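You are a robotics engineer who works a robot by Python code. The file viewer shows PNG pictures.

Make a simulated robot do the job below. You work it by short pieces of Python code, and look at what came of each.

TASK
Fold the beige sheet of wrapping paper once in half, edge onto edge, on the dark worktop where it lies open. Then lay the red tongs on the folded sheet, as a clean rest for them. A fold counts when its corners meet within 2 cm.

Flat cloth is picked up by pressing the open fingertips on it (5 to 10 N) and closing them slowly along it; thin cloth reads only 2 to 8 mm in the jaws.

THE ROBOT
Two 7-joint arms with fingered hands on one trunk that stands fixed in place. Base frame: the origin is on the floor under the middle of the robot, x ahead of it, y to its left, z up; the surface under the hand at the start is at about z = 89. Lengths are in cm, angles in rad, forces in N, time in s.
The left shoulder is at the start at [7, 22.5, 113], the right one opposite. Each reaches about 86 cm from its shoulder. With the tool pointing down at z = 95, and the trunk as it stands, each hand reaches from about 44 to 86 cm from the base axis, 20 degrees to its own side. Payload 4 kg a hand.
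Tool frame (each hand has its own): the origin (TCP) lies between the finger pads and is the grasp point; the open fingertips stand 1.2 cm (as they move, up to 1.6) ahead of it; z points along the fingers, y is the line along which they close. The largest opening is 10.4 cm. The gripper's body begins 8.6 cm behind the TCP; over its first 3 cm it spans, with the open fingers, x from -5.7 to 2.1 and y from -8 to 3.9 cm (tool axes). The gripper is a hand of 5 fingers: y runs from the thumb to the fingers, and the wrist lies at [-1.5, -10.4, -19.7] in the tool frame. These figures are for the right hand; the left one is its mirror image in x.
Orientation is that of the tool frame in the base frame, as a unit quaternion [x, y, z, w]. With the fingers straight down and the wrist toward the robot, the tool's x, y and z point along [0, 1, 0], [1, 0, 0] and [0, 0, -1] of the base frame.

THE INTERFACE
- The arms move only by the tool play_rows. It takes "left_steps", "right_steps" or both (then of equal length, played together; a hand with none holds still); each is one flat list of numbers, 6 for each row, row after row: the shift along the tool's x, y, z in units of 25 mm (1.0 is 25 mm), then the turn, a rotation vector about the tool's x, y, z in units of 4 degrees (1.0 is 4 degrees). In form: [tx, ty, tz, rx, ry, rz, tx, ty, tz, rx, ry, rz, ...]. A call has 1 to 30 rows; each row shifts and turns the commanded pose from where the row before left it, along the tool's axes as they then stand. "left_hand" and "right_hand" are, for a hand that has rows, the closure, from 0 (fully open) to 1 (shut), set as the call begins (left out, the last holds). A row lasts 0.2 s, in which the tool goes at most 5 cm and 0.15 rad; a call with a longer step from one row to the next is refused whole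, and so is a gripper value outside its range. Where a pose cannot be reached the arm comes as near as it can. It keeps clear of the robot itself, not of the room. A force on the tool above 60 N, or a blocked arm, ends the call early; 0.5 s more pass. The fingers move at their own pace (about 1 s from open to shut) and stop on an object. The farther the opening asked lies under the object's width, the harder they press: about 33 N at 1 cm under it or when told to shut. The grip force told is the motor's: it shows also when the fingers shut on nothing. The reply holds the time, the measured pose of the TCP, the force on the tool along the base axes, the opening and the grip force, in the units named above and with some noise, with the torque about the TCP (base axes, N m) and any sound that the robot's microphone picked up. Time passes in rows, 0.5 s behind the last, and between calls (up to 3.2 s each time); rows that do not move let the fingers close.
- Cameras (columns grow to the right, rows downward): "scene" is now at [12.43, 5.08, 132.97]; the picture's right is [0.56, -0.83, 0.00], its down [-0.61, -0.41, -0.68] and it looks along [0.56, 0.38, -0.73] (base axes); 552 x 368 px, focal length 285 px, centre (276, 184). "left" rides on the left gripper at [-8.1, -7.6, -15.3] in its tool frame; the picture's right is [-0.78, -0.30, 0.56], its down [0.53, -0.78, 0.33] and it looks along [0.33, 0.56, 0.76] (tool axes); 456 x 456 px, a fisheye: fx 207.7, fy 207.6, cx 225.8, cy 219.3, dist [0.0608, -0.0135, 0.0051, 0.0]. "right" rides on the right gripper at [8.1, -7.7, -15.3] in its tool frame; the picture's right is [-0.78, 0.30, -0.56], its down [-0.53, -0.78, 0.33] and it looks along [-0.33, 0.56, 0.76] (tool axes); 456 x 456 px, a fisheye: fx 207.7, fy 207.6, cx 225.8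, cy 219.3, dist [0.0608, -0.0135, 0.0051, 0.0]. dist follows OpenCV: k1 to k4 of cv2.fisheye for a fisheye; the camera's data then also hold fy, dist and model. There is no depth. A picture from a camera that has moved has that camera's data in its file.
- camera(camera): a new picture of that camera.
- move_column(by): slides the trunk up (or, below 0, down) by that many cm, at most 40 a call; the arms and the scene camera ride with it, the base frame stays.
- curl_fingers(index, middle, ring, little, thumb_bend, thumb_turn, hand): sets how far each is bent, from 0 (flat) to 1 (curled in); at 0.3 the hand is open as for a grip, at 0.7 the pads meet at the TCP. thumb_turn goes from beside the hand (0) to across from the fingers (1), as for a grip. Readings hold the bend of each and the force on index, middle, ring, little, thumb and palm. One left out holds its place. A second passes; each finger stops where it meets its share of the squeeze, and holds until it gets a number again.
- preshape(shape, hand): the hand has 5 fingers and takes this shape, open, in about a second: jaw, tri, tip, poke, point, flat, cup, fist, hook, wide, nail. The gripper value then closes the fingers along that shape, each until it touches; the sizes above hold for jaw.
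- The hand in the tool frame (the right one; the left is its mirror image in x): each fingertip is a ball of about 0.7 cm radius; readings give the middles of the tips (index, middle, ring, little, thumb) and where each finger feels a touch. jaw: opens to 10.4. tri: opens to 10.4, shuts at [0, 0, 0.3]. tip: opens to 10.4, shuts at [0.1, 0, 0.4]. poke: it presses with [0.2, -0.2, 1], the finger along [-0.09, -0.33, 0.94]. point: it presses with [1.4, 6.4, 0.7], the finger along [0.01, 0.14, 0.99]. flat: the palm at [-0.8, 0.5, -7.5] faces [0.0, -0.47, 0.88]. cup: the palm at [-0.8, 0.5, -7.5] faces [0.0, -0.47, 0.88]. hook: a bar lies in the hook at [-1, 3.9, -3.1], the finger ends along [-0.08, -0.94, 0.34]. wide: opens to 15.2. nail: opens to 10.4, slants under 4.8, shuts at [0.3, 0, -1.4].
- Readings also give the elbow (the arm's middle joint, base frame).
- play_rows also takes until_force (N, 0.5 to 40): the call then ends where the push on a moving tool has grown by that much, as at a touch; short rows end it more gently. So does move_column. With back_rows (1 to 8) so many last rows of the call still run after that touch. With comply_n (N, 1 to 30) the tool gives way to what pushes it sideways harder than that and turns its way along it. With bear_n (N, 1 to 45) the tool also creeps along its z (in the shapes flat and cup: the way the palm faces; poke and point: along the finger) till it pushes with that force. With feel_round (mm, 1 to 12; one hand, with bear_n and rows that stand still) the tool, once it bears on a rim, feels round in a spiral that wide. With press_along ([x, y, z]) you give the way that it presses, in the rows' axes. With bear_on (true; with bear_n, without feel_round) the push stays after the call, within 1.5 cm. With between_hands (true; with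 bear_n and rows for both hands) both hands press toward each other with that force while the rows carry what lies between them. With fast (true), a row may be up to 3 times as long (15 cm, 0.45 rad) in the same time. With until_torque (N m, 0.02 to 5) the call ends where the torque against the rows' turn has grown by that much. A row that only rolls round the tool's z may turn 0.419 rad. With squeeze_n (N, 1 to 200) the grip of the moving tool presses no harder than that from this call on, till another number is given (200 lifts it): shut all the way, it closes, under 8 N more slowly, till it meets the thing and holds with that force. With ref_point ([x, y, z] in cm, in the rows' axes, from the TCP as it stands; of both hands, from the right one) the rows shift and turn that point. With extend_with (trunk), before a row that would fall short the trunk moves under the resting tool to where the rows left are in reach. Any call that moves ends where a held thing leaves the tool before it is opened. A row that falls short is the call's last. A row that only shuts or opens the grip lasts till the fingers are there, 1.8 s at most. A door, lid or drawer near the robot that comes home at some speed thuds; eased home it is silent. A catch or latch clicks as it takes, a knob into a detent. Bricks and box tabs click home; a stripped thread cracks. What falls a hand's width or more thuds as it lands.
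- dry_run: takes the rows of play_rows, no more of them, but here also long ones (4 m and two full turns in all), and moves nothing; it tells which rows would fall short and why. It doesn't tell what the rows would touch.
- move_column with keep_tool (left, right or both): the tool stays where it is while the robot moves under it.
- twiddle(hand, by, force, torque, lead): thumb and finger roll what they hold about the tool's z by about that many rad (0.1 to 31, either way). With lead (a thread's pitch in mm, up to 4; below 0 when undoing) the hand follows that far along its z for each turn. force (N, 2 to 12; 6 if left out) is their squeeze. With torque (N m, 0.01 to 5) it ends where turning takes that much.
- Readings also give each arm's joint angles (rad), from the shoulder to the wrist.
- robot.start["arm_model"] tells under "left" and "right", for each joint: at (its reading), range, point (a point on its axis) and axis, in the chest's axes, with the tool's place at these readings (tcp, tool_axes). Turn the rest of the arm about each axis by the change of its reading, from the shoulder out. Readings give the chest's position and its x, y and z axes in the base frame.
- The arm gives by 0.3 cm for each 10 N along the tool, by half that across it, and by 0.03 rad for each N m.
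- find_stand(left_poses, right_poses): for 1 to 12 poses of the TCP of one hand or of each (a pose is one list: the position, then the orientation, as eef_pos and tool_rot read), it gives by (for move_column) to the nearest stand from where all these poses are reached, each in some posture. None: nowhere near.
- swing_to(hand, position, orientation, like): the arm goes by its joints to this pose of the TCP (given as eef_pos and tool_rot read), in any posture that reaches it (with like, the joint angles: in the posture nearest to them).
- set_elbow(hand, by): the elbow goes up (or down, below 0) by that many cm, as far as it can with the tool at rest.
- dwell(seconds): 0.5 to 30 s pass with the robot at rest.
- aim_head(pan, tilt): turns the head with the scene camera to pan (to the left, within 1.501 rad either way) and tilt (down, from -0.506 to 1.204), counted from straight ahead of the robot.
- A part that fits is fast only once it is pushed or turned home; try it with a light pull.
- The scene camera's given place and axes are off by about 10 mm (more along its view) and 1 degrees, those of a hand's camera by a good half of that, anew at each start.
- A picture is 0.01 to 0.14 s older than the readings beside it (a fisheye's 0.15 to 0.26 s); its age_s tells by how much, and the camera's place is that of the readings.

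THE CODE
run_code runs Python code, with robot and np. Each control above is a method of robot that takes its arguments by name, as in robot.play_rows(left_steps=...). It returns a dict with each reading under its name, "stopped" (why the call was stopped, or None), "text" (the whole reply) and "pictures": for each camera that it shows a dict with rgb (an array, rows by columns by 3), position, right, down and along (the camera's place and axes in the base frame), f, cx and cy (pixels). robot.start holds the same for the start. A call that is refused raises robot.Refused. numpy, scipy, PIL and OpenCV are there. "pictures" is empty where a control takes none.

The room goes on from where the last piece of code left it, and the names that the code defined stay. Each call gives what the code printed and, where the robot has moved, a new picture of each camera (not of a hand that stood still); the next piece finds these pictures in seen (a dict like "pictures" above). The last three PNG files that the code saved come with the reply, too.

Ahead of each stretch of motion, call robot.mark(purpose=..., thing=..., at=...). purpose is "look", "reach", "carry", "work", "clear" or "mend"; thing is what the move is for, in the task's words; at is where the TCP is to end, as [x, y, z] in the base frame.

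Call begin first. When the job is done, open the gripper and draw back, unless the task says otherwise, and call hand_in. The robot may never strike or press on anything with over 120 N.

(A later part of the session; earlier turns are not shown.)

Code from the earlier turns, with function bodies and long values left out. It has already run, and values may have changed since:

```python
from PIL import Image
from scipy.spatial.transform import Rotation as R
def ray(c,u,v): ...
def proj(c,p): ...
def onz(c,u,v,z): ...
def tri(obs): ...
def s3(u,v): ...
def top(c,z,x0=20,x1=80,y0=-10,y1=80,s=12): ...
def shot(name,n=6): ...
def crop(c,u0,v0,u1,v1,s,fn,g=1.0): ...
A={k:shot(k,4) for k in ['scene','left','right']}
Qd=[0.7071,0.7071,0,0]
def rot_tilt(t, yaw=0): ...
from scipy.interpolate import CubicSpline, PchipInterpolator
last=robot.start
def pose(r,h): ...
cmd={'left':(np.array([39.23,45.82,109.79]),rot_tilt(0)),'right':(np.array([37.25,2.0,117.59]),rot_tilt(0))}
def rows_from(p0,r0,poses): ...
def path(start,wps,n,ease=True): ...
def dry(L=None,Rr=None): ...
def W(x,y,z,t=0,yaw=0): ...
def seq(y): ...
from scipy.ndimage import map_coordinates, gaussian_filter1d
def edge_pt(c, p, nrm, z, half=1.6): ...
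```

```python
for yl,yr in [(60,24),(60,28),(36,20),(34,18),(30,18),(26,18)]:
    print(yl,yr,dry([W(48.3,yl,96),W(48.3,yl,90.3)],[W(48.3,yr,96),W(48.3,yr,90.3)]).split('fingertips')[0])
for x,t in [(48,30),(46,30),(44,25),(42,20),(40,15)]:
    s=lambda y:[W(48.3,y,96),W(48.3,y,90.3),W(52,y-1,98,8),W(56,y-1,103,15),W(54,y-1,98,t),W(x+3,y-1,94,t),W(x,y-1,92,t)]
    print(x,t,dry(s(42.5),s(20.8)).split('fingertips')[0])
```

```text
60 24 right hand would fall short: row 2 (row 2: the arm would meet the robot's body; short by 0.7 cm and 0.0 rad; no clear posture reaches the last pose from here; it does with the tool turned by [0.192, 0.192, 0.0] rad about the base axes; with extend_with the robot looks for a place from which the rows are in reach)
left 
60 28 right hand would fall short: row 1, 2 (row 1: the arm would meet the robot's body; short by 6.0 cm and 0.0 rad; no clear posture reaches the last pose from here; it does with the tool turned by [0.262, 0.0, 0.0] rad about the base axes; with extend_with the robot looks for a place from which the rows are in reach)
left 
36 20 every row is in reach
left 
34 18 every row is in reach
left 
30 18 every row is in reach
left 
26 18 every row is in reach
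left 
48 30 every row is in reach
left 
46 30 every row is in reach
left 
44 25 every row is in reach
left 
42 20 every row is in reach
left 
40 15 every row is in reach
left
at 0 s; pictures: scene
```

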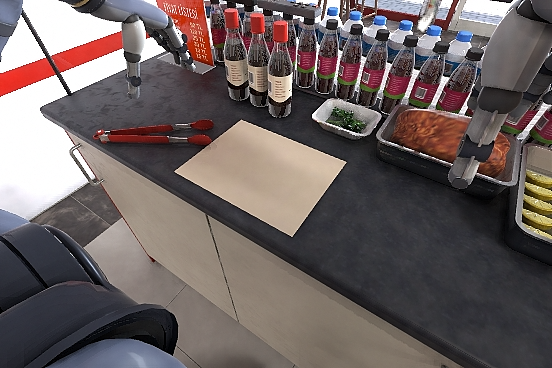

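```python
def show(r,hs=('left','right')):
    print('t',r['t'],'stopped',r['stopped'])
    for h in hs:
        p,q=pose(r,h); e=(q*cmd[h][1].inv()).as_rotvec()
        print(h,'pos',p,'cmd',cmd[h][0],'roterr deg',np.degrees(e),'F',r[h+'_contact_force'],'M',r[h+'_moment'],'w',r[h+'_grip_width'],'gf',r[h+'_grasp_force'])
        print('   ff',r[h+'_finger forces'],'tips',r[h+'_fingertips'],'elbow',r[h+'_elbow'])
def play(L=None,Rr=None,**kw):
    global last
    if L is not None: kw['left_steps']=rows_from(*cmd['left'],L)
    if Rr is not None: kw['right_steps']=rows_from(*cmd['right'],Rr)
    r=robot.play_rows(**kw); last=r
    if L is not None: cmd['left']=L[-1]
    if Rr is not None: cmd['right']=Rr[-1]
    return r
L=path(cmd['left'],[W(47,44.2,100),W(48.3,44,93.5)],14)
Rr=path(cmd['right'],[W(46.5,17.5,101),W(48.3,20.2,93.5)],14)
print(dry(L,Rr).split('fingertips')[0])
robot.mark(purpose='reach',thing='beige sheet of wrapping paper',at=[48.3,44,90.5])
r=play(L,Rr,left_hand=0.47,right_hand=0.47)
show(r); print(r['text'])
```

```text
every row is in reach
left 
t 3.4 stopped None
left pos [48.19 44.12 93.44] cmd [48.3 44.  93.5] roterr deg [ 0.    0.   -0.08] F [0.0, -0.1, 0.1] M [0.01, -0.01, -0.01] w 5.42 gf 0.1
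   ff [0.0, 0.1, 0.1, 0.0, 0.0, 0.0] tips [[-0.58, 3.37, 0.4], [1.09, 3.42, 0.27], [2.68, 3.51, -0.07], [4.14, 3.66, -1.23], [0.02, -3.49, 0.24]] elbow [8.41, 55.45, 111.69]
right pos [48.17 20.19 93.67] cmd [48.3 20.2 93.5] roterr deg [0.   0.16 0.16] F [-0.1, 0.8, 0.2] M [0.03, -0.02, 0.0] w 5.41 gf 0.1
   ff [0.0, 0.0, 0.0, 0.0, 0.0, 0.1] tips [[0.57, 3.44, 0.37], [-1.22, 3.5, 0.24], [-2.68, 3.5, -0.08], [-4.21, 3.7, -1.18], [-0.08, -3.54, 0.32]] elbow [38.31, -12.37, 116.06]
t: 3.4
left_eef_pos: [48.19, 44.12, 93.44]
left_tool_rot: [0.708, 0.707, 0.0, 0.0]
left_contact_force: [0.0, -0.1, 0.1]
left_moment: [0.01, -0.01, -0.01]
left_grip_width: 5.42
left_grasp_force: 0.1
left_shape: jaw
left_bend: [0.49, 0.49, 0.49, 0.49, 0.5, 1.0]
left_finger forces: [0.0, 0.1, 0.1, 0.0, 0.0, 0.0]
left_fingertips: [[-0.58, 3.37, 0.4], [1.09, 3.42, 0.27], [2.68, 3.51, -0.07], [4.14, 3.66, -1.23], [0.02, -3.49, 0.24]]
left_joint angles: [-0.527, 1.532, 0.569, 1.983, 1.286, -1.03, 0.461]
left_elbow: [8.41, 55.45, 111.69]
right_eef_pos: [48.17, 20.19, 93.67]
right_tool_rot: [0.706, 0.708, -0.001, -0.001]
right_contact_force: [-0.1, 0.8, 0.2]
right_moment: [0.03, -0.02, 0.0]
right_grip_width: 5.41
right_grasp_force: 0.1
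right_shape: jaw
right_bend: [0.49, 0.49, 0.49, 0.49, 0.5, 1.0]
right_finger forces: [0.0, 0.0, 0.0, 0.0, 0.0, 0.1]
right_fingertips: [[0.57, 3.44, 0.37], [-1.22, 3.5, 0.24], [-2.68, 3.5, -0.08], [-4.21, 3.7, -1.18], [-0.08, -3.54, 0.32]]
right_joint angles: [1.684, -0.251, -1.658, 1.412, -2.087, 1.541, -1.45]
right_elbow: [38.31, -12.37, 116.06]
left joints allow a turn about the tool's z of: [3.142, -2.967]
right joints allow a turn about the tool's z of: [0.349, -1.222]
trunk travel left (down, up): [-62.5, 31.5]
chest position: [0.04, 0.01, 112.7]
chest axes: [[1.0, 0.0, -0.0001], [0.0, 1.0, -0.0002], [0.0001, 0.0002, 1.0]]
head pan, tilt: [0.599, 0.826]
at 3 s; pictures: scene, right, left
```

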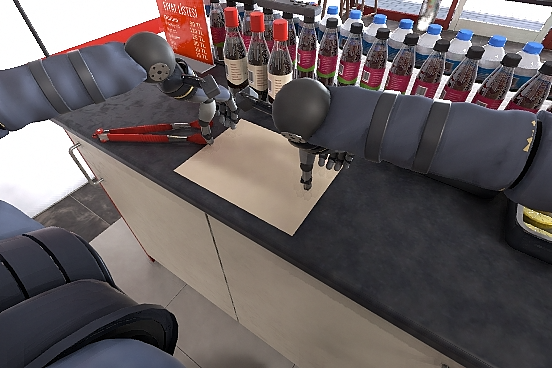

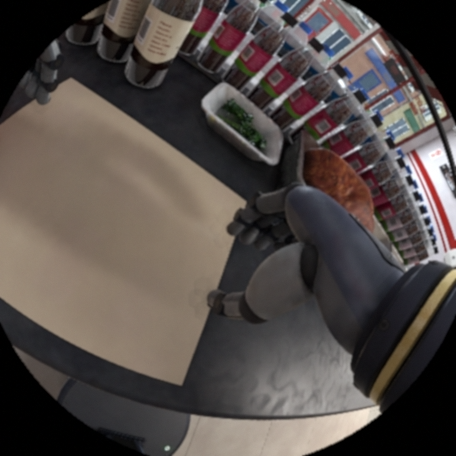

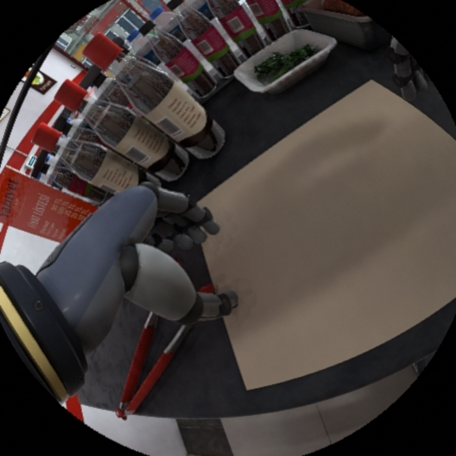

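```python
B={k:shot(k,4) for k in ['scene','left','right']}
for z in [89.0,89.3]:
  for k,c in B.items():
    o=[]
    for nm,ps,n,ax in [('far',[(60.3,y) for y in (21,27,33,39,45)],(1,0),0),('near',[(36.3,y) for y in (21,27,33,39,45)],(-1,0),0),('L',[(x,48.5) for x in (39,43,53,57)],(0,1),1),('R',[(x,18) for x in (39,43,53,57)],(0,-1),1)]:
        e=[edge_pt(c,p,n,z) for p in ps]; o.append(nm+str(np.array([np.nan if q is None else q[ax] for q in e])))
    print(z,k,*o)
crop(B['scene'],110,20,380,245,5,'a.png',0.8)
Image.fromarray(np.vstack([top(B['left'],89.1,30,68,10,60,14),top(B['right'],89.1,30,68,10,60,14)])).save('b.png')
for h in ('left','right'): print(h,B[h]['position'])
```

```text
89.0 scene far[  nan   nan 59.03 60.39 60.25] near[36.89 36.79 36.7  36.61 36.56] L[48.76 48.8  48.88 48.39] R[18.39 18.44 18.59   nan]
89.0 left far[60.49 60.52 60.56 60.57 60.63] near[  nan   nan 35.87 35.91 35.95] L[49.3  49.26 49.27   nan] R[  nan   nan 17.78 17.77]
89.0 right far[59.84 59.84 59.84 59.86 59.88] near[35.81 35.85 35.9    nan   nan] L[  nan   nan 48.17 47.75] R[17.76 17.7  17.69 18.75]
89.3 scene far[  nan   nan   nan 60.01 59.95] near[36.73 36.65 36.54 36.48 36.35] L[48.44 48.47 48.59 48.67] R[18.31 18.4  18.51   nan]
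89.3 left far[60.18 60.21 60.26 60.27 60.31] near[  nan   nan 35.94 35.98 36.01] L[49.09 49.06 49.07   nan] R[  nan   nan 18.04 18.01]
89.3 right far[59.54 59.55 59.55 59.57 59.59] near[35.88 35.92 35.97   nan   nan] L[  nan   nan 47.89 47.59] R[17.93 17.86 17.86 18.84]
left [ 40.57  36.02 108.79]
right [ 40.55  28.39 108.98]
at 3 s; pictures: a.png, b.png
```

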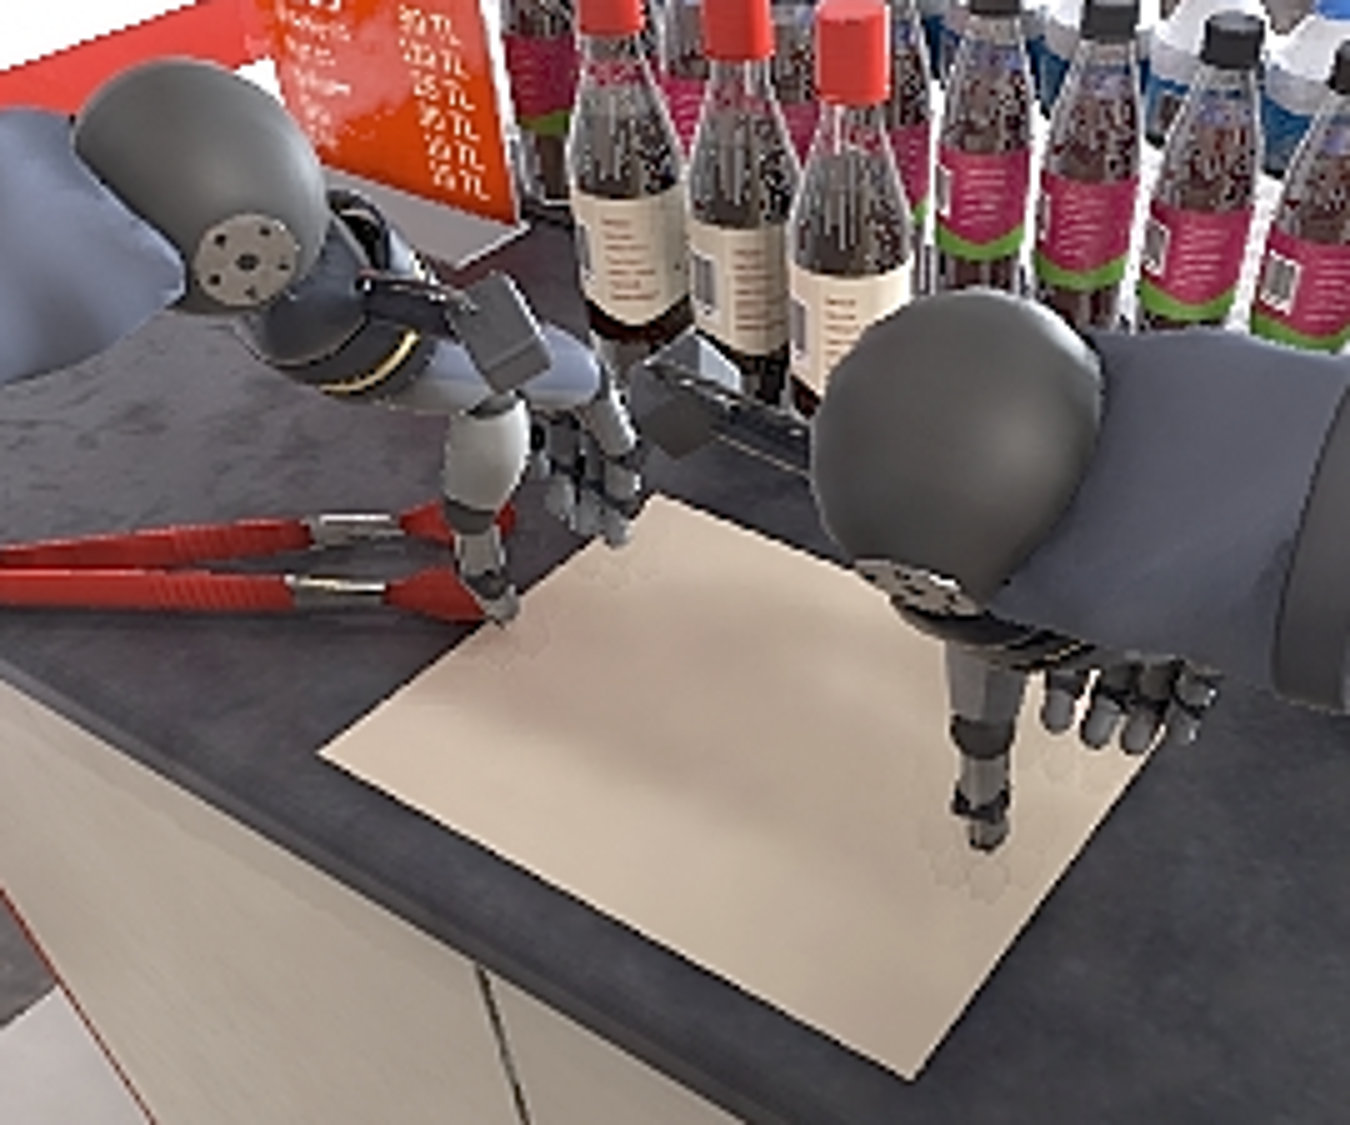

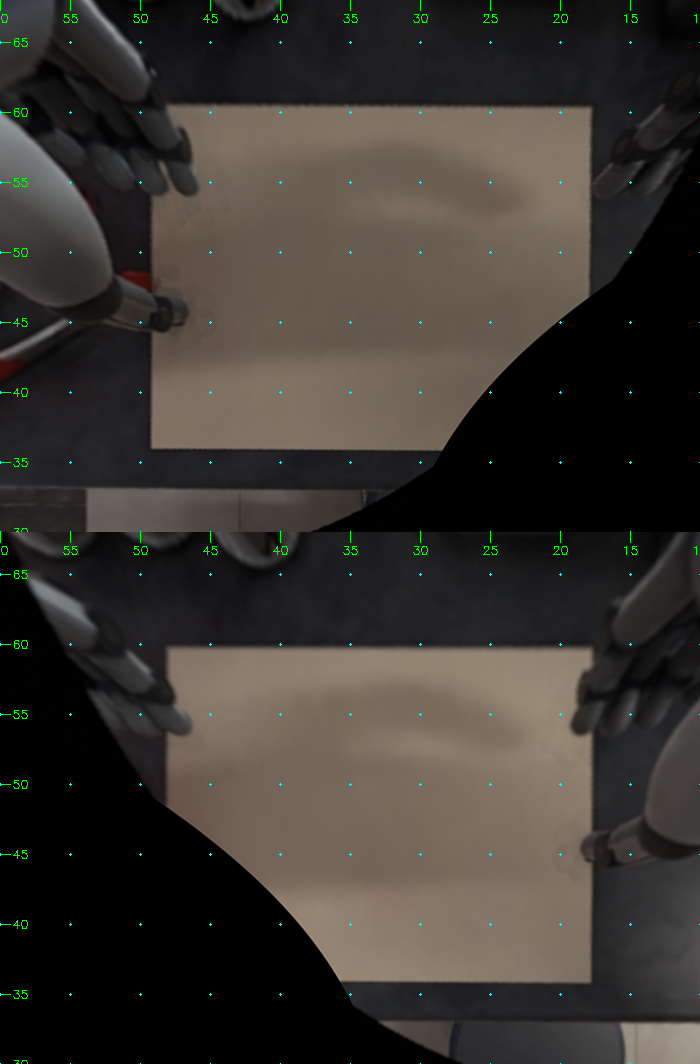

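```python
zs=[92.8,92.0,91.4,91.0,90.7,90.4,90.1,89.8]
L=[W(48.25,44,z) for z in zs]; Rr=[W(48.25,20.3,z-0.2) for z in zs]
r=play(L,Rr,until_force=3)
show(r); print(r['text'][:400])
```

```text
t 5.8 stopped stopped in row 8 (right hand): the force on the tool changed by as much as was asked; the commanded pose now lies on the row's line, as far along as the tool got
left pos [48.2  44.01 90.14] cmd [48.25 44.   89.8 ] roterr deg [ 0.    0.   -0.08] F [0.4, 0.2, 1.5] M [0.01, 0.03, 0.01] w 5.41 gf 0.0
   ff [0.0, 0.0, 0.1, 0.0, 0.1, 0.1] tips [[-0.58, 3.37, 0.4], [1.09, 3.42, 0.27], [2.68, 3.51, -0.07], [4.14, 3.66, -1.23], [0.13, -3.59, 0.29]] elbow [8.28, 55.72, 111.42]
right pos [48.23 20.24 90.11] cmd [48.25 20.3  89.6 ] roterr deg [0.   0.   0.16] F [-0.4, -0.4, 2.0] M [0.01, -0.04, -0.04] w 5.43 gf 0.1
   ff [0.0, 0.1, 0.0, 0.0, 0.1, 0.0] tips [[0.57, 3.44, 0.37], [-1.09, 3.44, 0.44], [-2.68, 3.5, -0.08], [-4.21, 3.7, -1.18], [0.03, -3.46, 0.28]] elbow [38.55, -12.23, 112.09]
t: 5.8
left_eef_pos: [48.2, 44.01, 90.14]
left_tool_rot: [0.708, 0.707, 0.0, 0.0]
left_contact_force: [0.4, 0.2, 1.5]
left_moment: [0.01, 0.03, 0.01]
left_grip_width: 5.41
left_grasp_force: 0.0
left_shape: jaw
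left_bend: [0.49, 0.49, 0.49, 0.49, 0.5, 1.0]
left_finger forces: [0.0, 0.0, 0.1, 0.0, 0.1, 0.1]
left_fingertips: [[-0.58, 3.37, 0.4], [1.09, 3.42, 0.27], [2.68, 3.51, -0.07], [4.14, 3.66, -
at 6 s; pictures: scene, right, left
```

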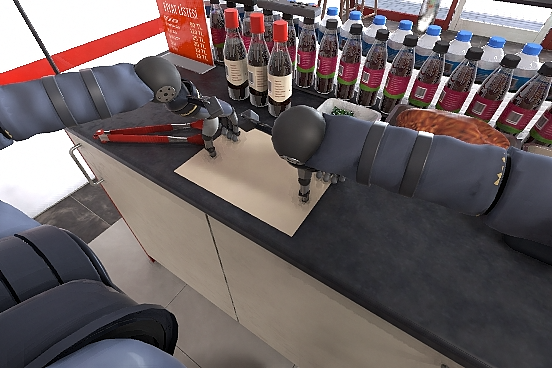

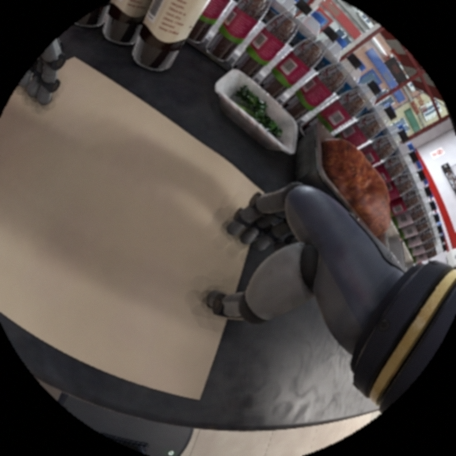

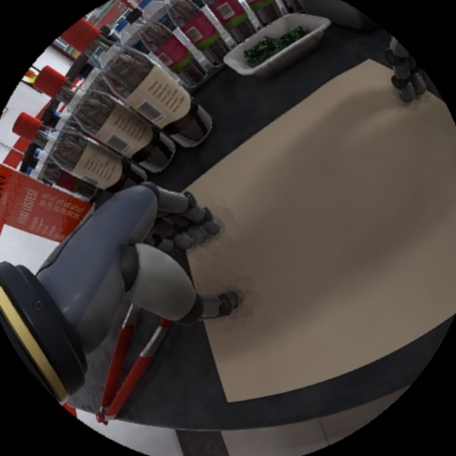

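```python
def sync(r,h,keep_xy=True):
    p,q=pose(r,h)
    c=cmd[h][0].copy()
    if keep_xy: c[2]=p[2]
    else: c=p
    cmd[h]=(c,cmd[h][1])
for h in cmd: sync(r,h)
robot.mark(purpose='work',thing='beige sheet of wrapping paper',at=[48.25,42.2,90.0])
def rel(h,ds): 
    p,q=cmd[h]; return [(p+np.array(d,float),q) for d in ds]
ds=[(0,0,0)]*3+[(0,-y,0) for y in (0.3,0.7,1.1,1.5,1.8)]
r=play(rel('left',ds),rel('right',ds),bear_n=7)
show(r); print(r['text'][:200])
for h in cmd: sync(r,h)
def tops(pics,fn,z=89.05):
    Image.fromarray(np.vstack([top(pics['left'],z,30,68,10,60,14),top(pics['right'],z,30,68,10,60,14)])).save(fn)
B={k:shot(k,2) for k in ['scene','left','right']}
tops(B,'b.png'); crop(B['scene'],150,80,380,245,5,'a.png',0.8)
```

```text
t 8.6 stopped None
left pos [48.25 42.15 90.23] cmd [48.25 42.2  90.14] roterr deg [ 0.08 -0.24  0.  ] F [1.1, 1.1, 8.2] M [0.0, 0.15, 0.0] w 5.68 gf 0.0
   ff [0.1, 0.0, 0.0, 0.1, 3.6, 0.1] tips [[-0.74, 3.56, 0.27], [1.1, 3.48, 0.44], [2.68, 3.51, -0.07], [4.14, 3.66, -1.23], [0.13, -3.59, 0.29]] elbow [9.33, 55.46, 113.35]
right pos [48.01 18.6  90.21] cmd [48.25 18.5  90.11] roterr deg [0.32 0.   0.16] F [-0.8, 2.0, 8.5] M [-0.03, 0.05, 0.01] w 5.56 gf 0.0
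   ff [0.0, 0.0, 0.0, 0.0, 0.0, 0.0] tips [[0.57, 3.44, 0.37], [-1.09, 3.44, 0.44], [-2.68, 3.5, -0.08], [-4.21, 3.7, -1.18], [-0.04, -3.56, 0.42]] elbow [38.8, -13.76, 112.66]
t: 8.6
left_eef_pos: [48.25, 42.15, 90.23]
left_tool_rot: [0.707, 0.707, 0.002, 0.001]
left_contact_force: [1.1, 1.1, 8.2]
left_moment: [0.0, 0.15, 0.0]
left_grip_width: 5.68
left_grasp_force: 0.0
lef
at 9 s; pictures: scene, right, left, b.png, a.png
```

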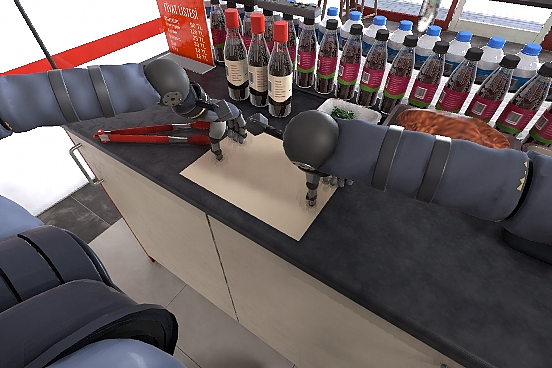

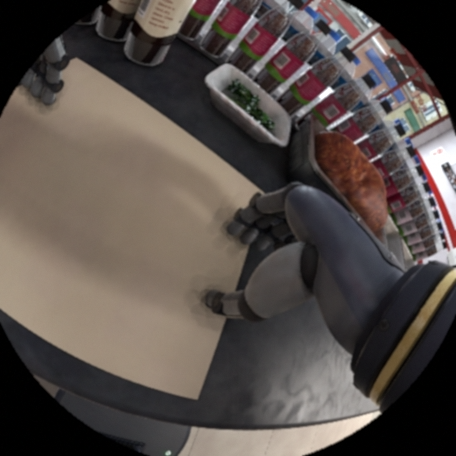

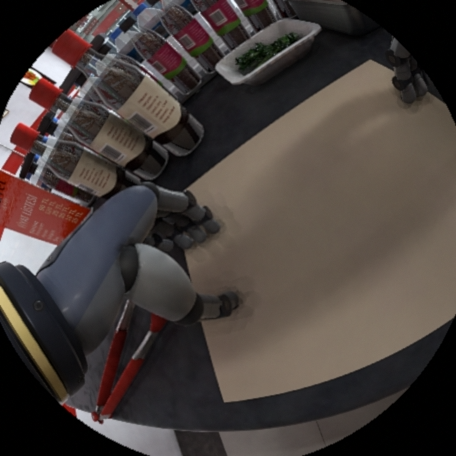

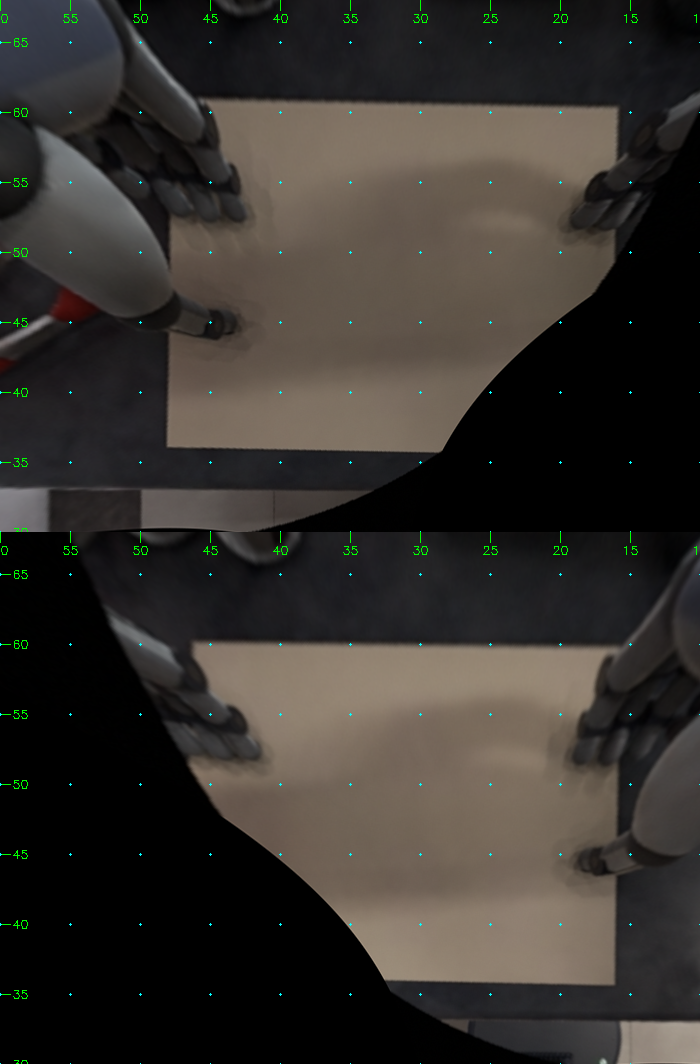

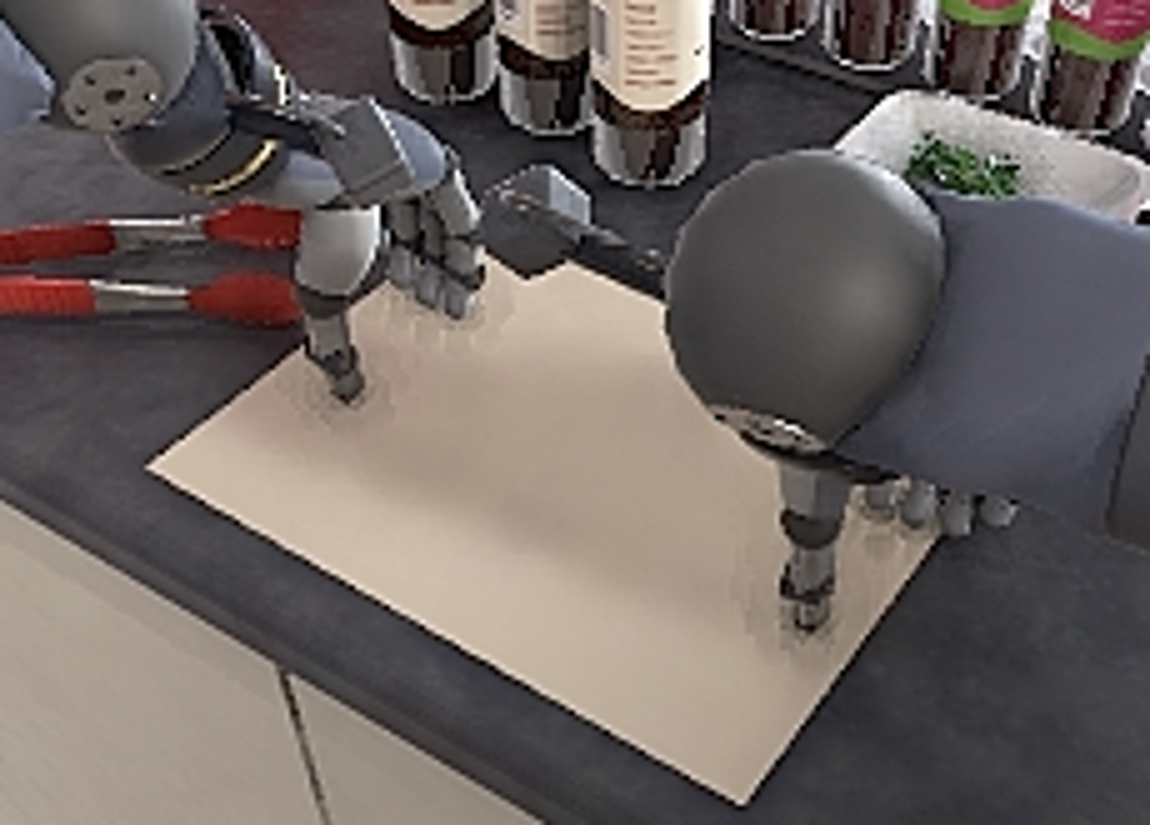

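```python
p=cmd['left'][0]
r=play([(p,rot_tilt(-0.4)),(p,rot_tilt(-0.8))],rel('right',[(0,0,0)]*2),bear_n=7,left_hand=0.59,right_hand=0.59); show(r)
r=play(rel('left',[(0,0,0)]*2),rel('right',[(0,0,0)]*2),bear_n=7,left_hand=0.72,right_hand=0.72); show(r)
B={k:shot(k,2) for k in ['scene','left','right']}
tops(B,'b.png'); crop(B['scene'],150,80,380,245,5,'a.png',0.8)
```

```text
t 9.5 stopped None
left pos [48.36 42.05 90.06] cmd [48.25 42.2  90.23] roterr deg [ 0.08 -0.56 -0.16] F [0.1, -3.4, 2.8] M [-0.02, -0.04, -0.02] w 3.36 gf 15.2
   ff [0.1, 0.1, 0.0, 0.0, 0.1, 0.0] tips [[-0.61, 1.81, 0.21], [1.06, 2.24, 0.24], [2.62, 2.61, 0.03], [4.15, 2.72, -1.24], [-0.29, -0.58, -0.32]] elbow [9.52, 55.63, 113.89]
right pos [48.1  18.62 90.2 ] cmd [48.25 18.5  90.21] roterr deg [ 0.16 -0.32  0.16] F [-0.4, 1.8, 6.2] M [0.04, 0.19, -0.08] w 4.79 gf 26.0
   ff [0.0, 0.1, 0.0, 0.0, 0.0, 0.0] tips [[0.62, 2.78, 0.44], [-1.05, 3.19, 0.35], [-2.67, 2.81, -0.02], [-4.32, 3.03, -1.2], [0.19, -3.35, 0.27]] elbow [38.91, -14.0, 112.38]
t 10.6 stopped None
left pos [48.25 42.11 90.17] cmd [48.25 42.2  90.23] roterr deg [ 0.16 -0.64 -0.08] F [-0.5, 1.2, 9.6] M [0.03, -0.08, 0.01] w 2.92 gf 0.0
   ff [0.1, 0.0, 0.1, 0.2, 1.1, 0.0] tips [[-0.56, 1.82, 0.37], [1.12, 2.28, 0.41], [2.7, 2.18, 0.04], [4.31, 2.45, -1.25], [-0.01, -2.26, 0.24]] elbow [9.52, 55.63, 113.89]
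right pos [48.26 18.45 90.32] cmd [48.25 18.5  90.21] roterr deg [ 0.4  -0.4  -0.08] F [2.5, -0.1, 7.3] M [0.01, 0.03, -0.01] w 2.1 gf 2.5
   ff [0.0, 0.0, 0.0, 0.0, 0.0, 0.1] tips [[0.58, 1.5, 0.42], [-1.02, 1.67, 0.19], [-2.73, 1.23, 0.03], [-4.27, 1.54, -1.18], [0.16, -1.16, 0.12]] elbow [39.09, -13.79, 112.54]
at 12 s; pictures: scene, right, left, b.png, a.png
```

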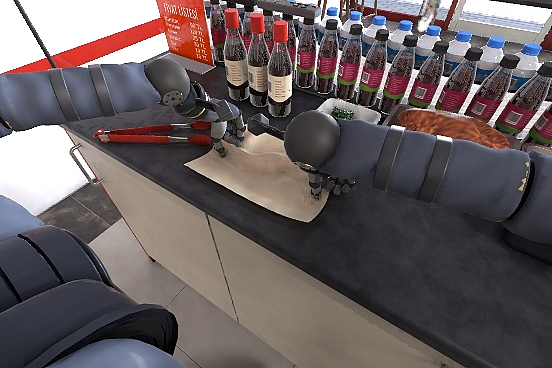

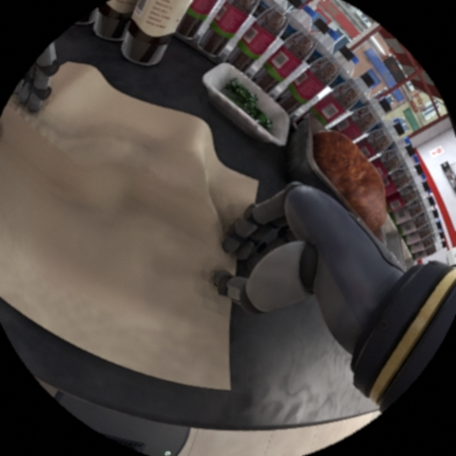

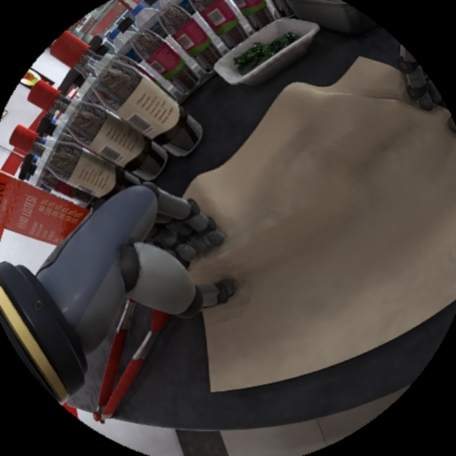

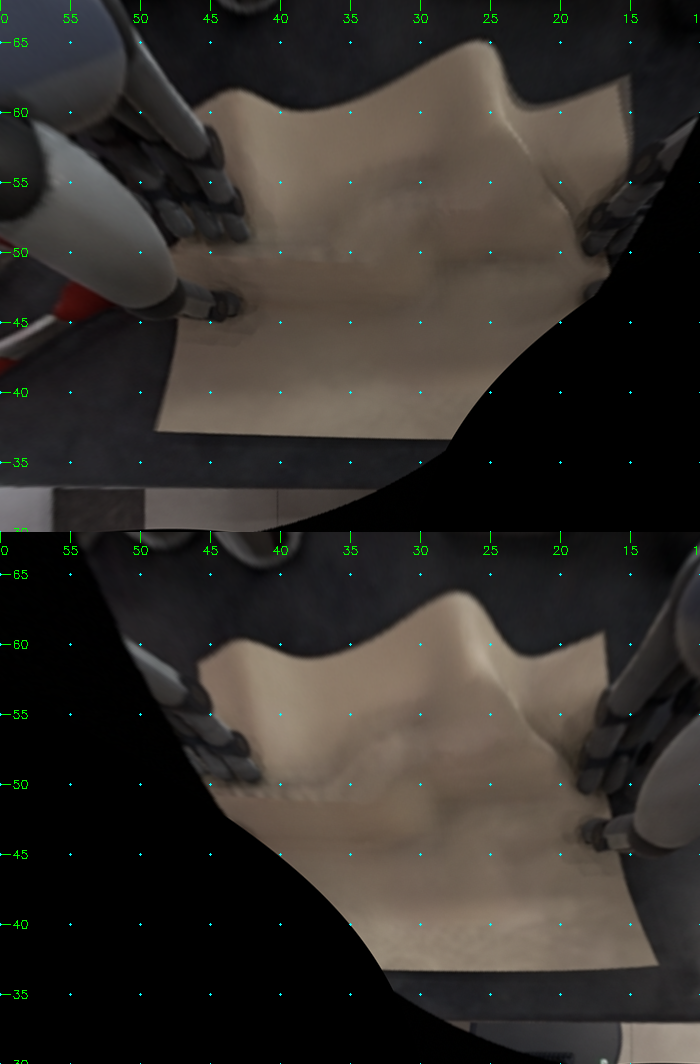

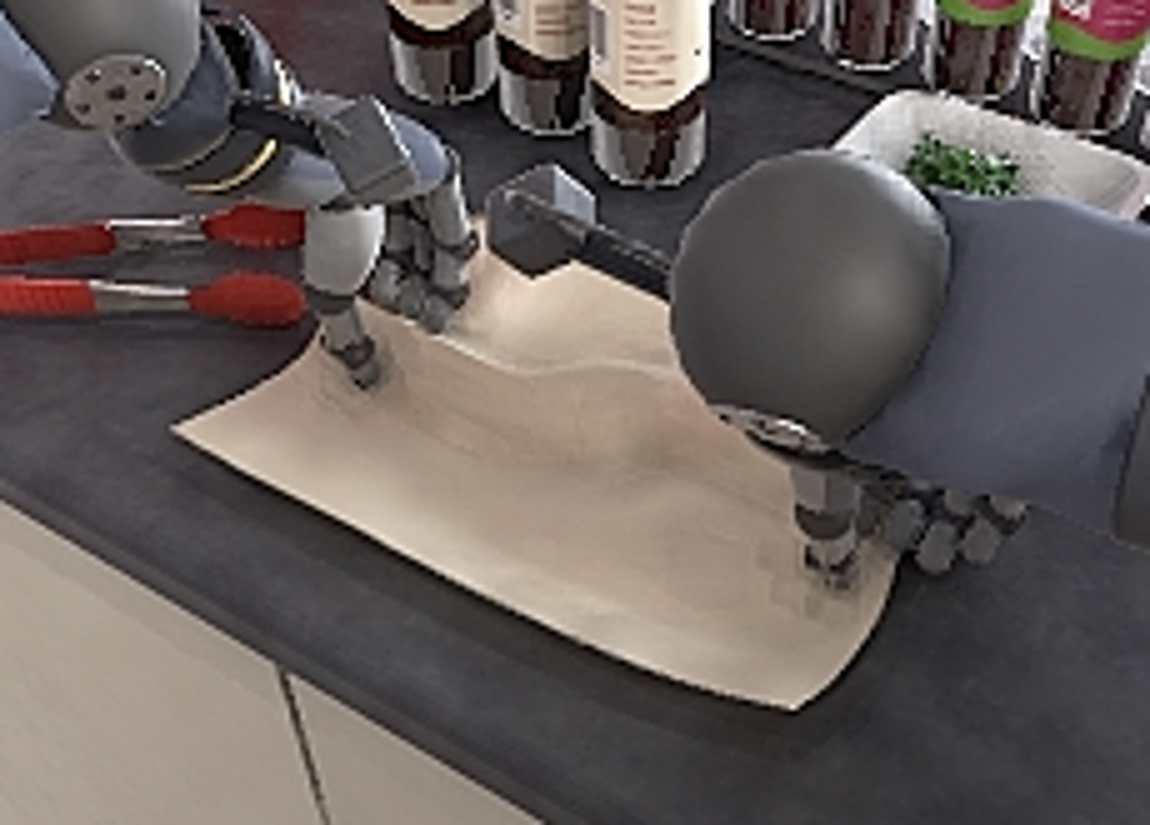

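```python
B={k:shot(k,3) for k in ['scene','left','right']}
crop(B['left'],150,40,456,410,4,'a.png',0.7); crop(B['right'],0,40,310,410,4,'b.png',0.7); crop(B['scene'],175,115,365,235,8,'c.png',1.0)
```

```text
at 12 s; pictures: a.png, b.png, c.png
```

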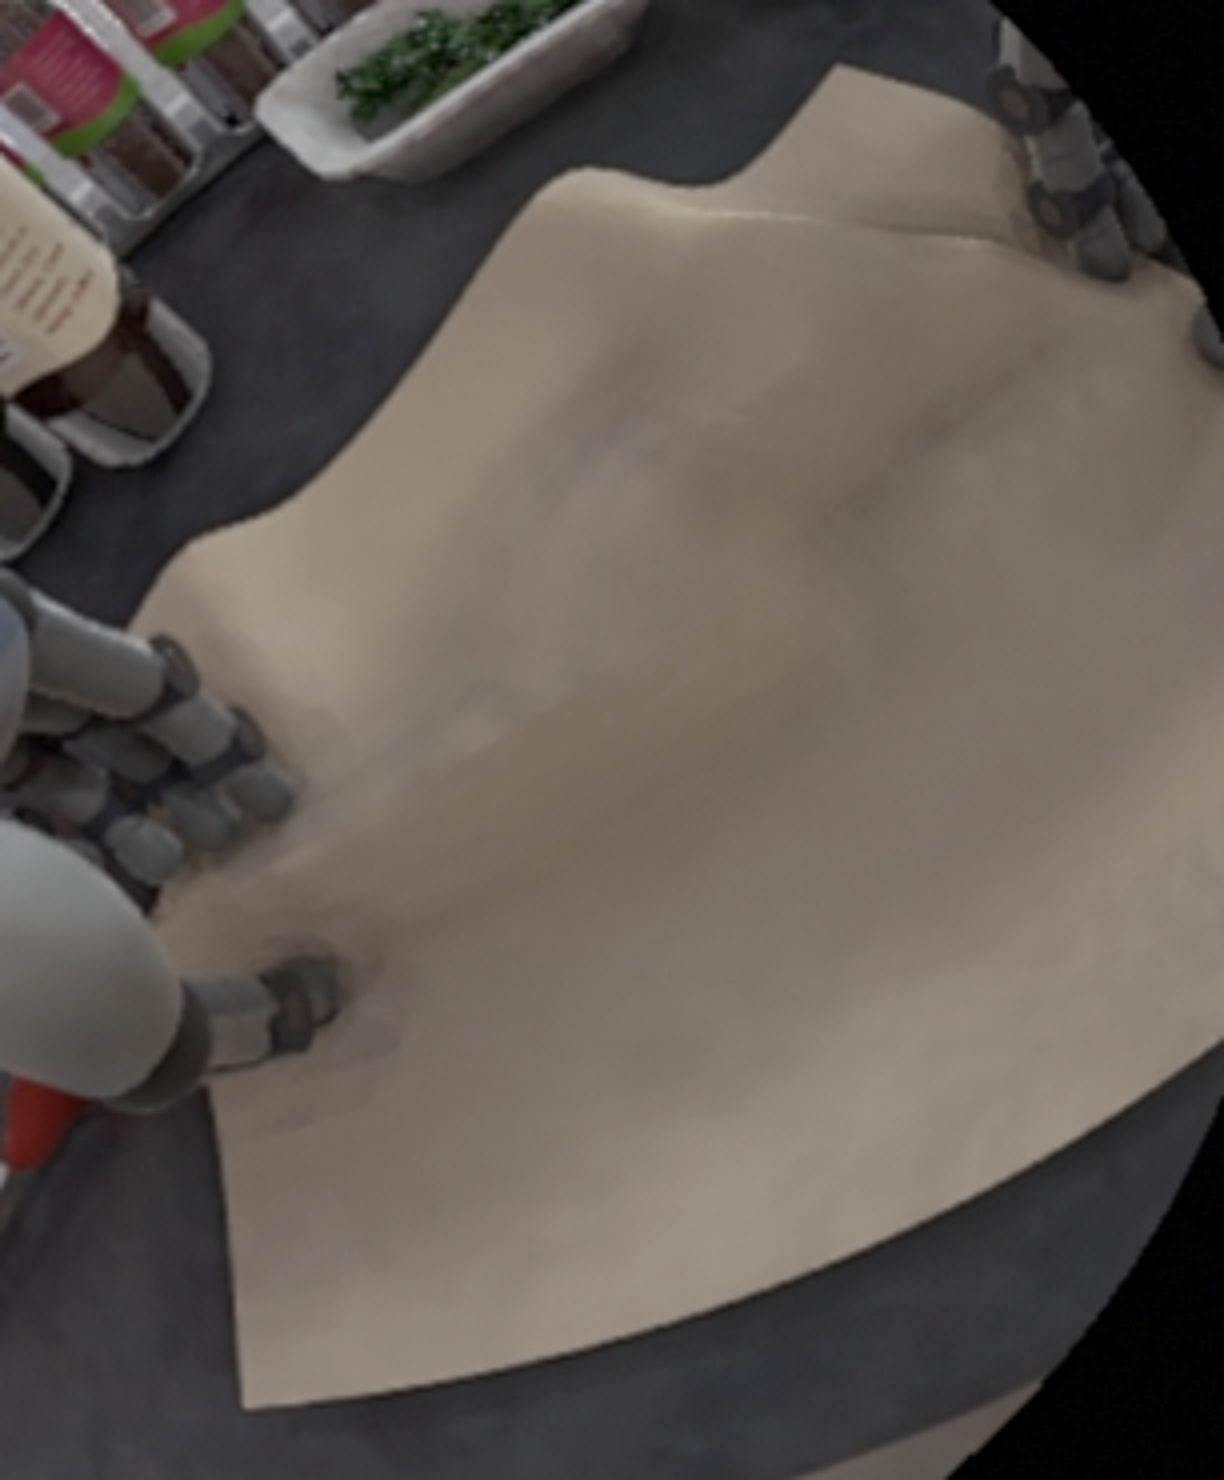

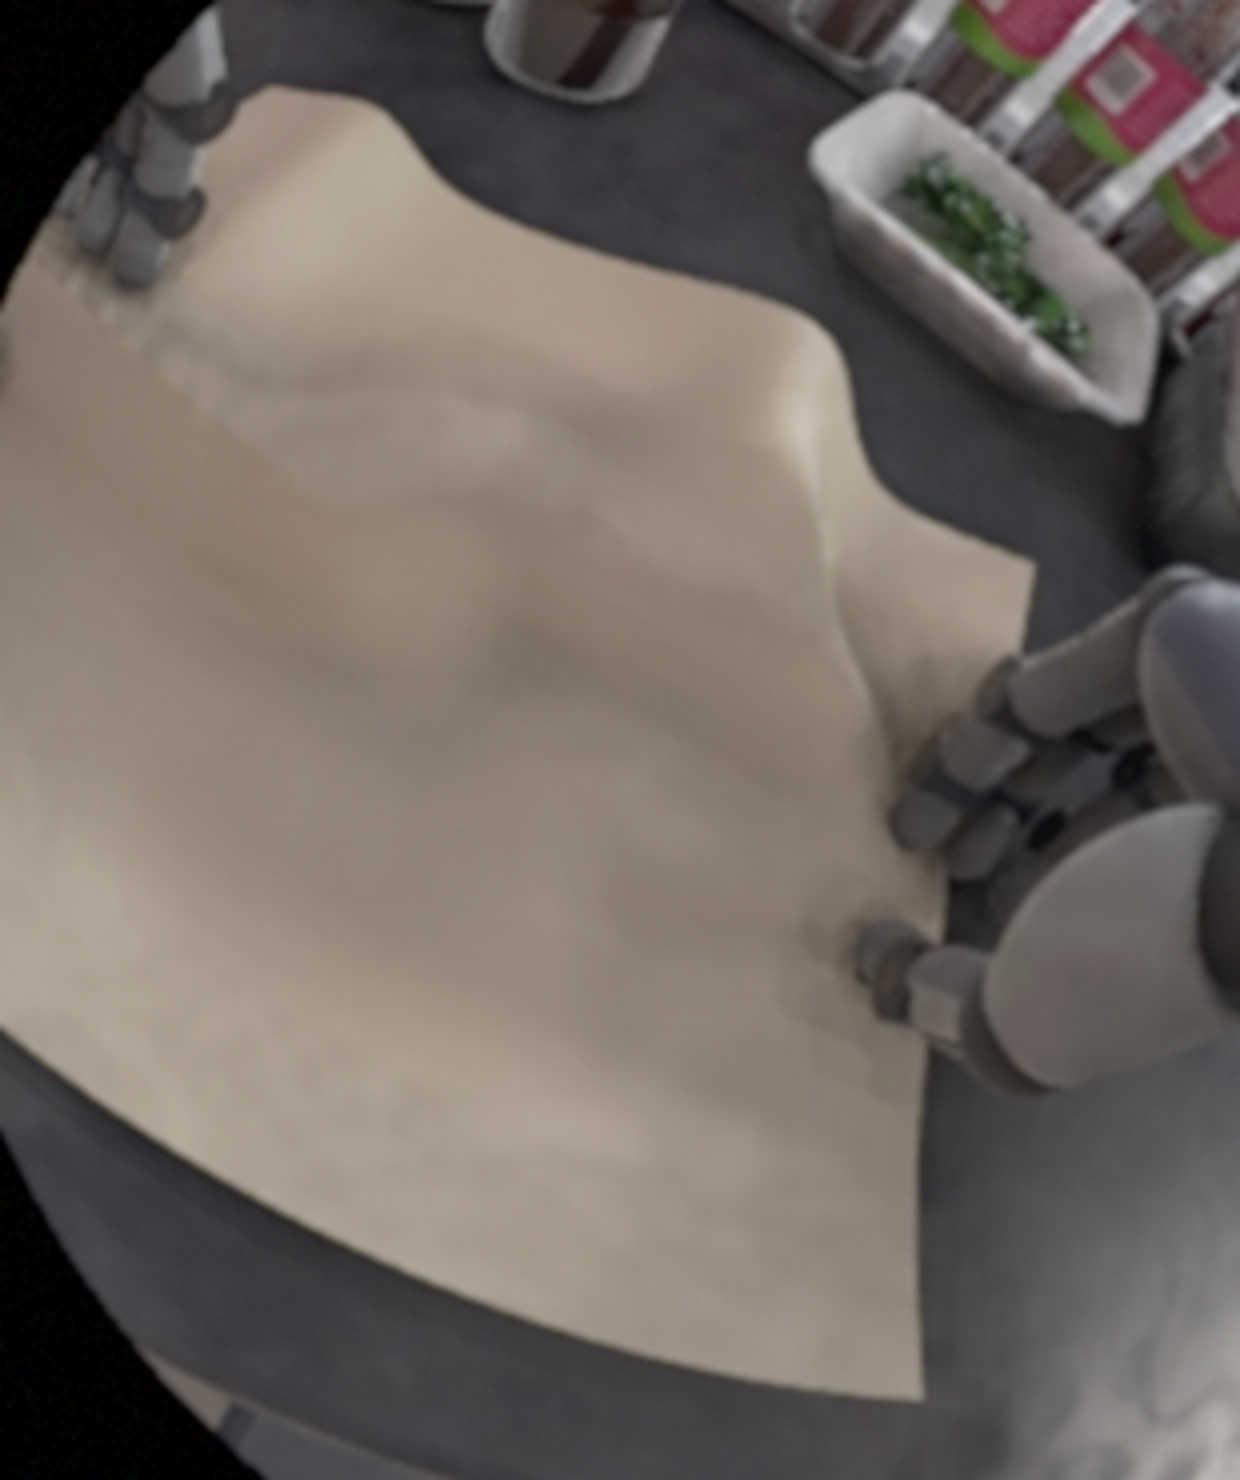

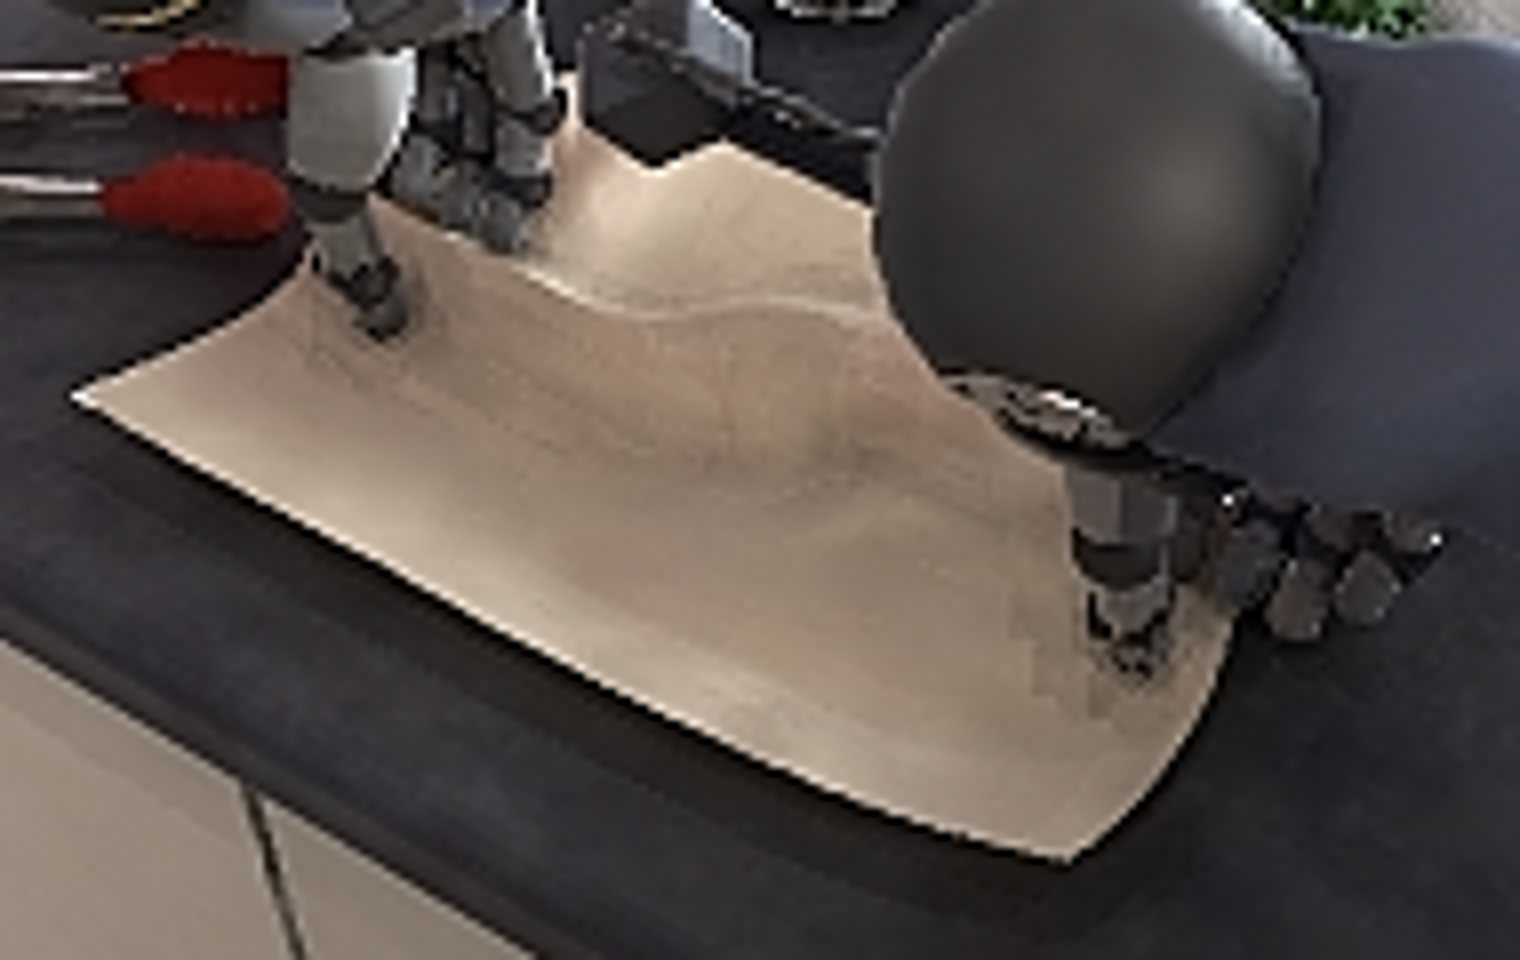

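```python
def cu(u0,v0,s): return lambda x,y:(u0+(x+0.5)/s-0.5,v0+(y+0.5)/s-0.5)
fl,fr_,fs=cu(150,40,4),cu(0,40,4),cu(175,115,8)
print('NL',tri([(B['scene'],*fs(72,398)),(B['left'],*fl(245,1411))]))
print('NR',tri([(B['scene'],*fs(1070,862)),(B['right'],*fr_(924,1398))]))
print('FR',tri([(B['left'],*fl(838,64)),(B['right'],*fr_(1035,564))]))
print('peak',tri([(B['left'],*fl(580,168)),(B['right'],*fr_(815,315))]))
print('peak2',tri([(B['left'],*fl(195,545)),(B['right'],*fr_(375,102))]))
print('valley',tri([(B['left'],*fl(725,183)),(B['right'],*fr_(880,485))]))
C={k:shot(k,1) for k in ['scene','left','right']}
print(np.abs(C['scene']['rgbf']-B['scene']['rgbf']).mean())
```

```text
NL (array([37.8 , 46.47, 91.48]), [array([-1.2, -1.2]), array([ 4.1, -1.4])])
NR (array([38.16, 16.26, 93.31]), [array([-1.2,  0.6]), array([ 2.8, -1.8])])
FR (array([59.94, 17.48, 90.19]), [array([1.8, 2.1]), array([ 1.4, -2.1])])
peak (array([58.59, 27.27, 93.11]), [array([1.2, 1.4]), array([ 1. , -1.5])])
peak2 (array([59.21, 41.89, 90.42]), [array([1.5, 1.4]), array([ 1. , -1.9])])
valley (array([59.74, 22.74, 88.94]), [array([1.5, 1.9]), array([ 1.2, -1.9])])
0.7288422
at 12 s; pictures: none, as the robot has not moved
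```

```python
r=play(rel('left',[(0,0,0)]*2),rel('right',[(0,0,0)]*2),bear_n=7,left_hand=0.85,right_hand=0.87); show(r)
r=play(rel('left',[(0,0,0)]*3),rel('right',[(0,0,0)]*3),bear_n=6,left_hand=1.0,right_hand=1.0); show(r)
def views():
    global B
    B={k:shot(k,2) for k in ['scene','left','right']}
    crop(B['left'],150,40,456,410,4,'a.png',0.7); crop(B['right'],0,40,310,410,4,'b.png',0.7); crop(B['scene'],160,70,380,245,6,'c.png',1.0)
views()
```

```text
t 13.1 stopped stopped in row 2 (right hand): the held thing left the tool; the commanded pose is now the measured one
left pos [48.32 42.13 90.21] cmd [48.25 42.2  90.23] roterr deg [-0.   -0.31 -0.16] F [-1.1, -0.1, 3.2] M [-0.03, 0.01, -0.03] w 1.17 gf 25.7
   ff [0.0, 0.1, 0.0, 0.0, 0.0, 0.0] tips [[-0.73, 1.06, 0.26], [1.1, 1.22, 0.28], [2.81, 1.25, 0.05], [4.34, 1.19, -1.17], [-0.11, -0.31, -0.12]] elbow [9.39, 55.4, 113.73]
right pos [48.24 18.62 90.17] cmd [48.25 18.5  90.21] roterr deg [ 0.32 -0.32 -0.08] F [1.8, 1.5, 2.7] M [0.0, 0.03, 0.02] w 1.19 gf 0.0
   ff [0.1, 0.1, 0.0, 0.1, 0.1, 0.0] tips [[0.6, 1.72, 0.47], [-1.21, 1.28, 0.41], [-2.72, 1.39, 0.03], [-4.26, 1.61, -1.25], [-0.04, -1.31, 0.3]] elbow [39.02, -14.26, 112.66]
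t 14.6 stopped None
left pos [48.28 42.25 90.28] cmd [48.25 42.2  90.23] roterr deg [-0.   -0.48 -0.32] F [0.7, 0.2, 7.4] M [-0.05, 0.0, -0.06] w 0.51 gf 32.7
   ff [0.0, 0.1, 0.0, 0.0, 0.1, 0.0] tips [[-0.59, 1.02, 0.39], [1.08, 1.05, 0.42], [2.83, 0.85, 0.12], [4.15, 0.69, -1.18], [-0.09, -0.21, 0.01]] elbow [9.89, 55.78, 113.95]
right pos [48.05 18.42 90.29] cmd [48.25 18.5  90.21] roterr deg [ 0.24 -0.08  0.  ] F [-0.9, 0.9, 4.0] M [0.02, 0.04, -0.03] w 0.02 gf 33.4
   ff [0.0, 0.1, 0.0, 0.1, 0.0, 0.1] tips [[0.92, 0.32, 0.37], [-1.1, -0.07, 0.41], [-2.72, 0.02, -0.06], [-4.31, 0.1, -1.19], [0.08, -0.15, 0.31]] elbow [39.02, -14.26, 112.66]
at 17 s; pictures: scene, right, left, a.png, b.png, c.png
```

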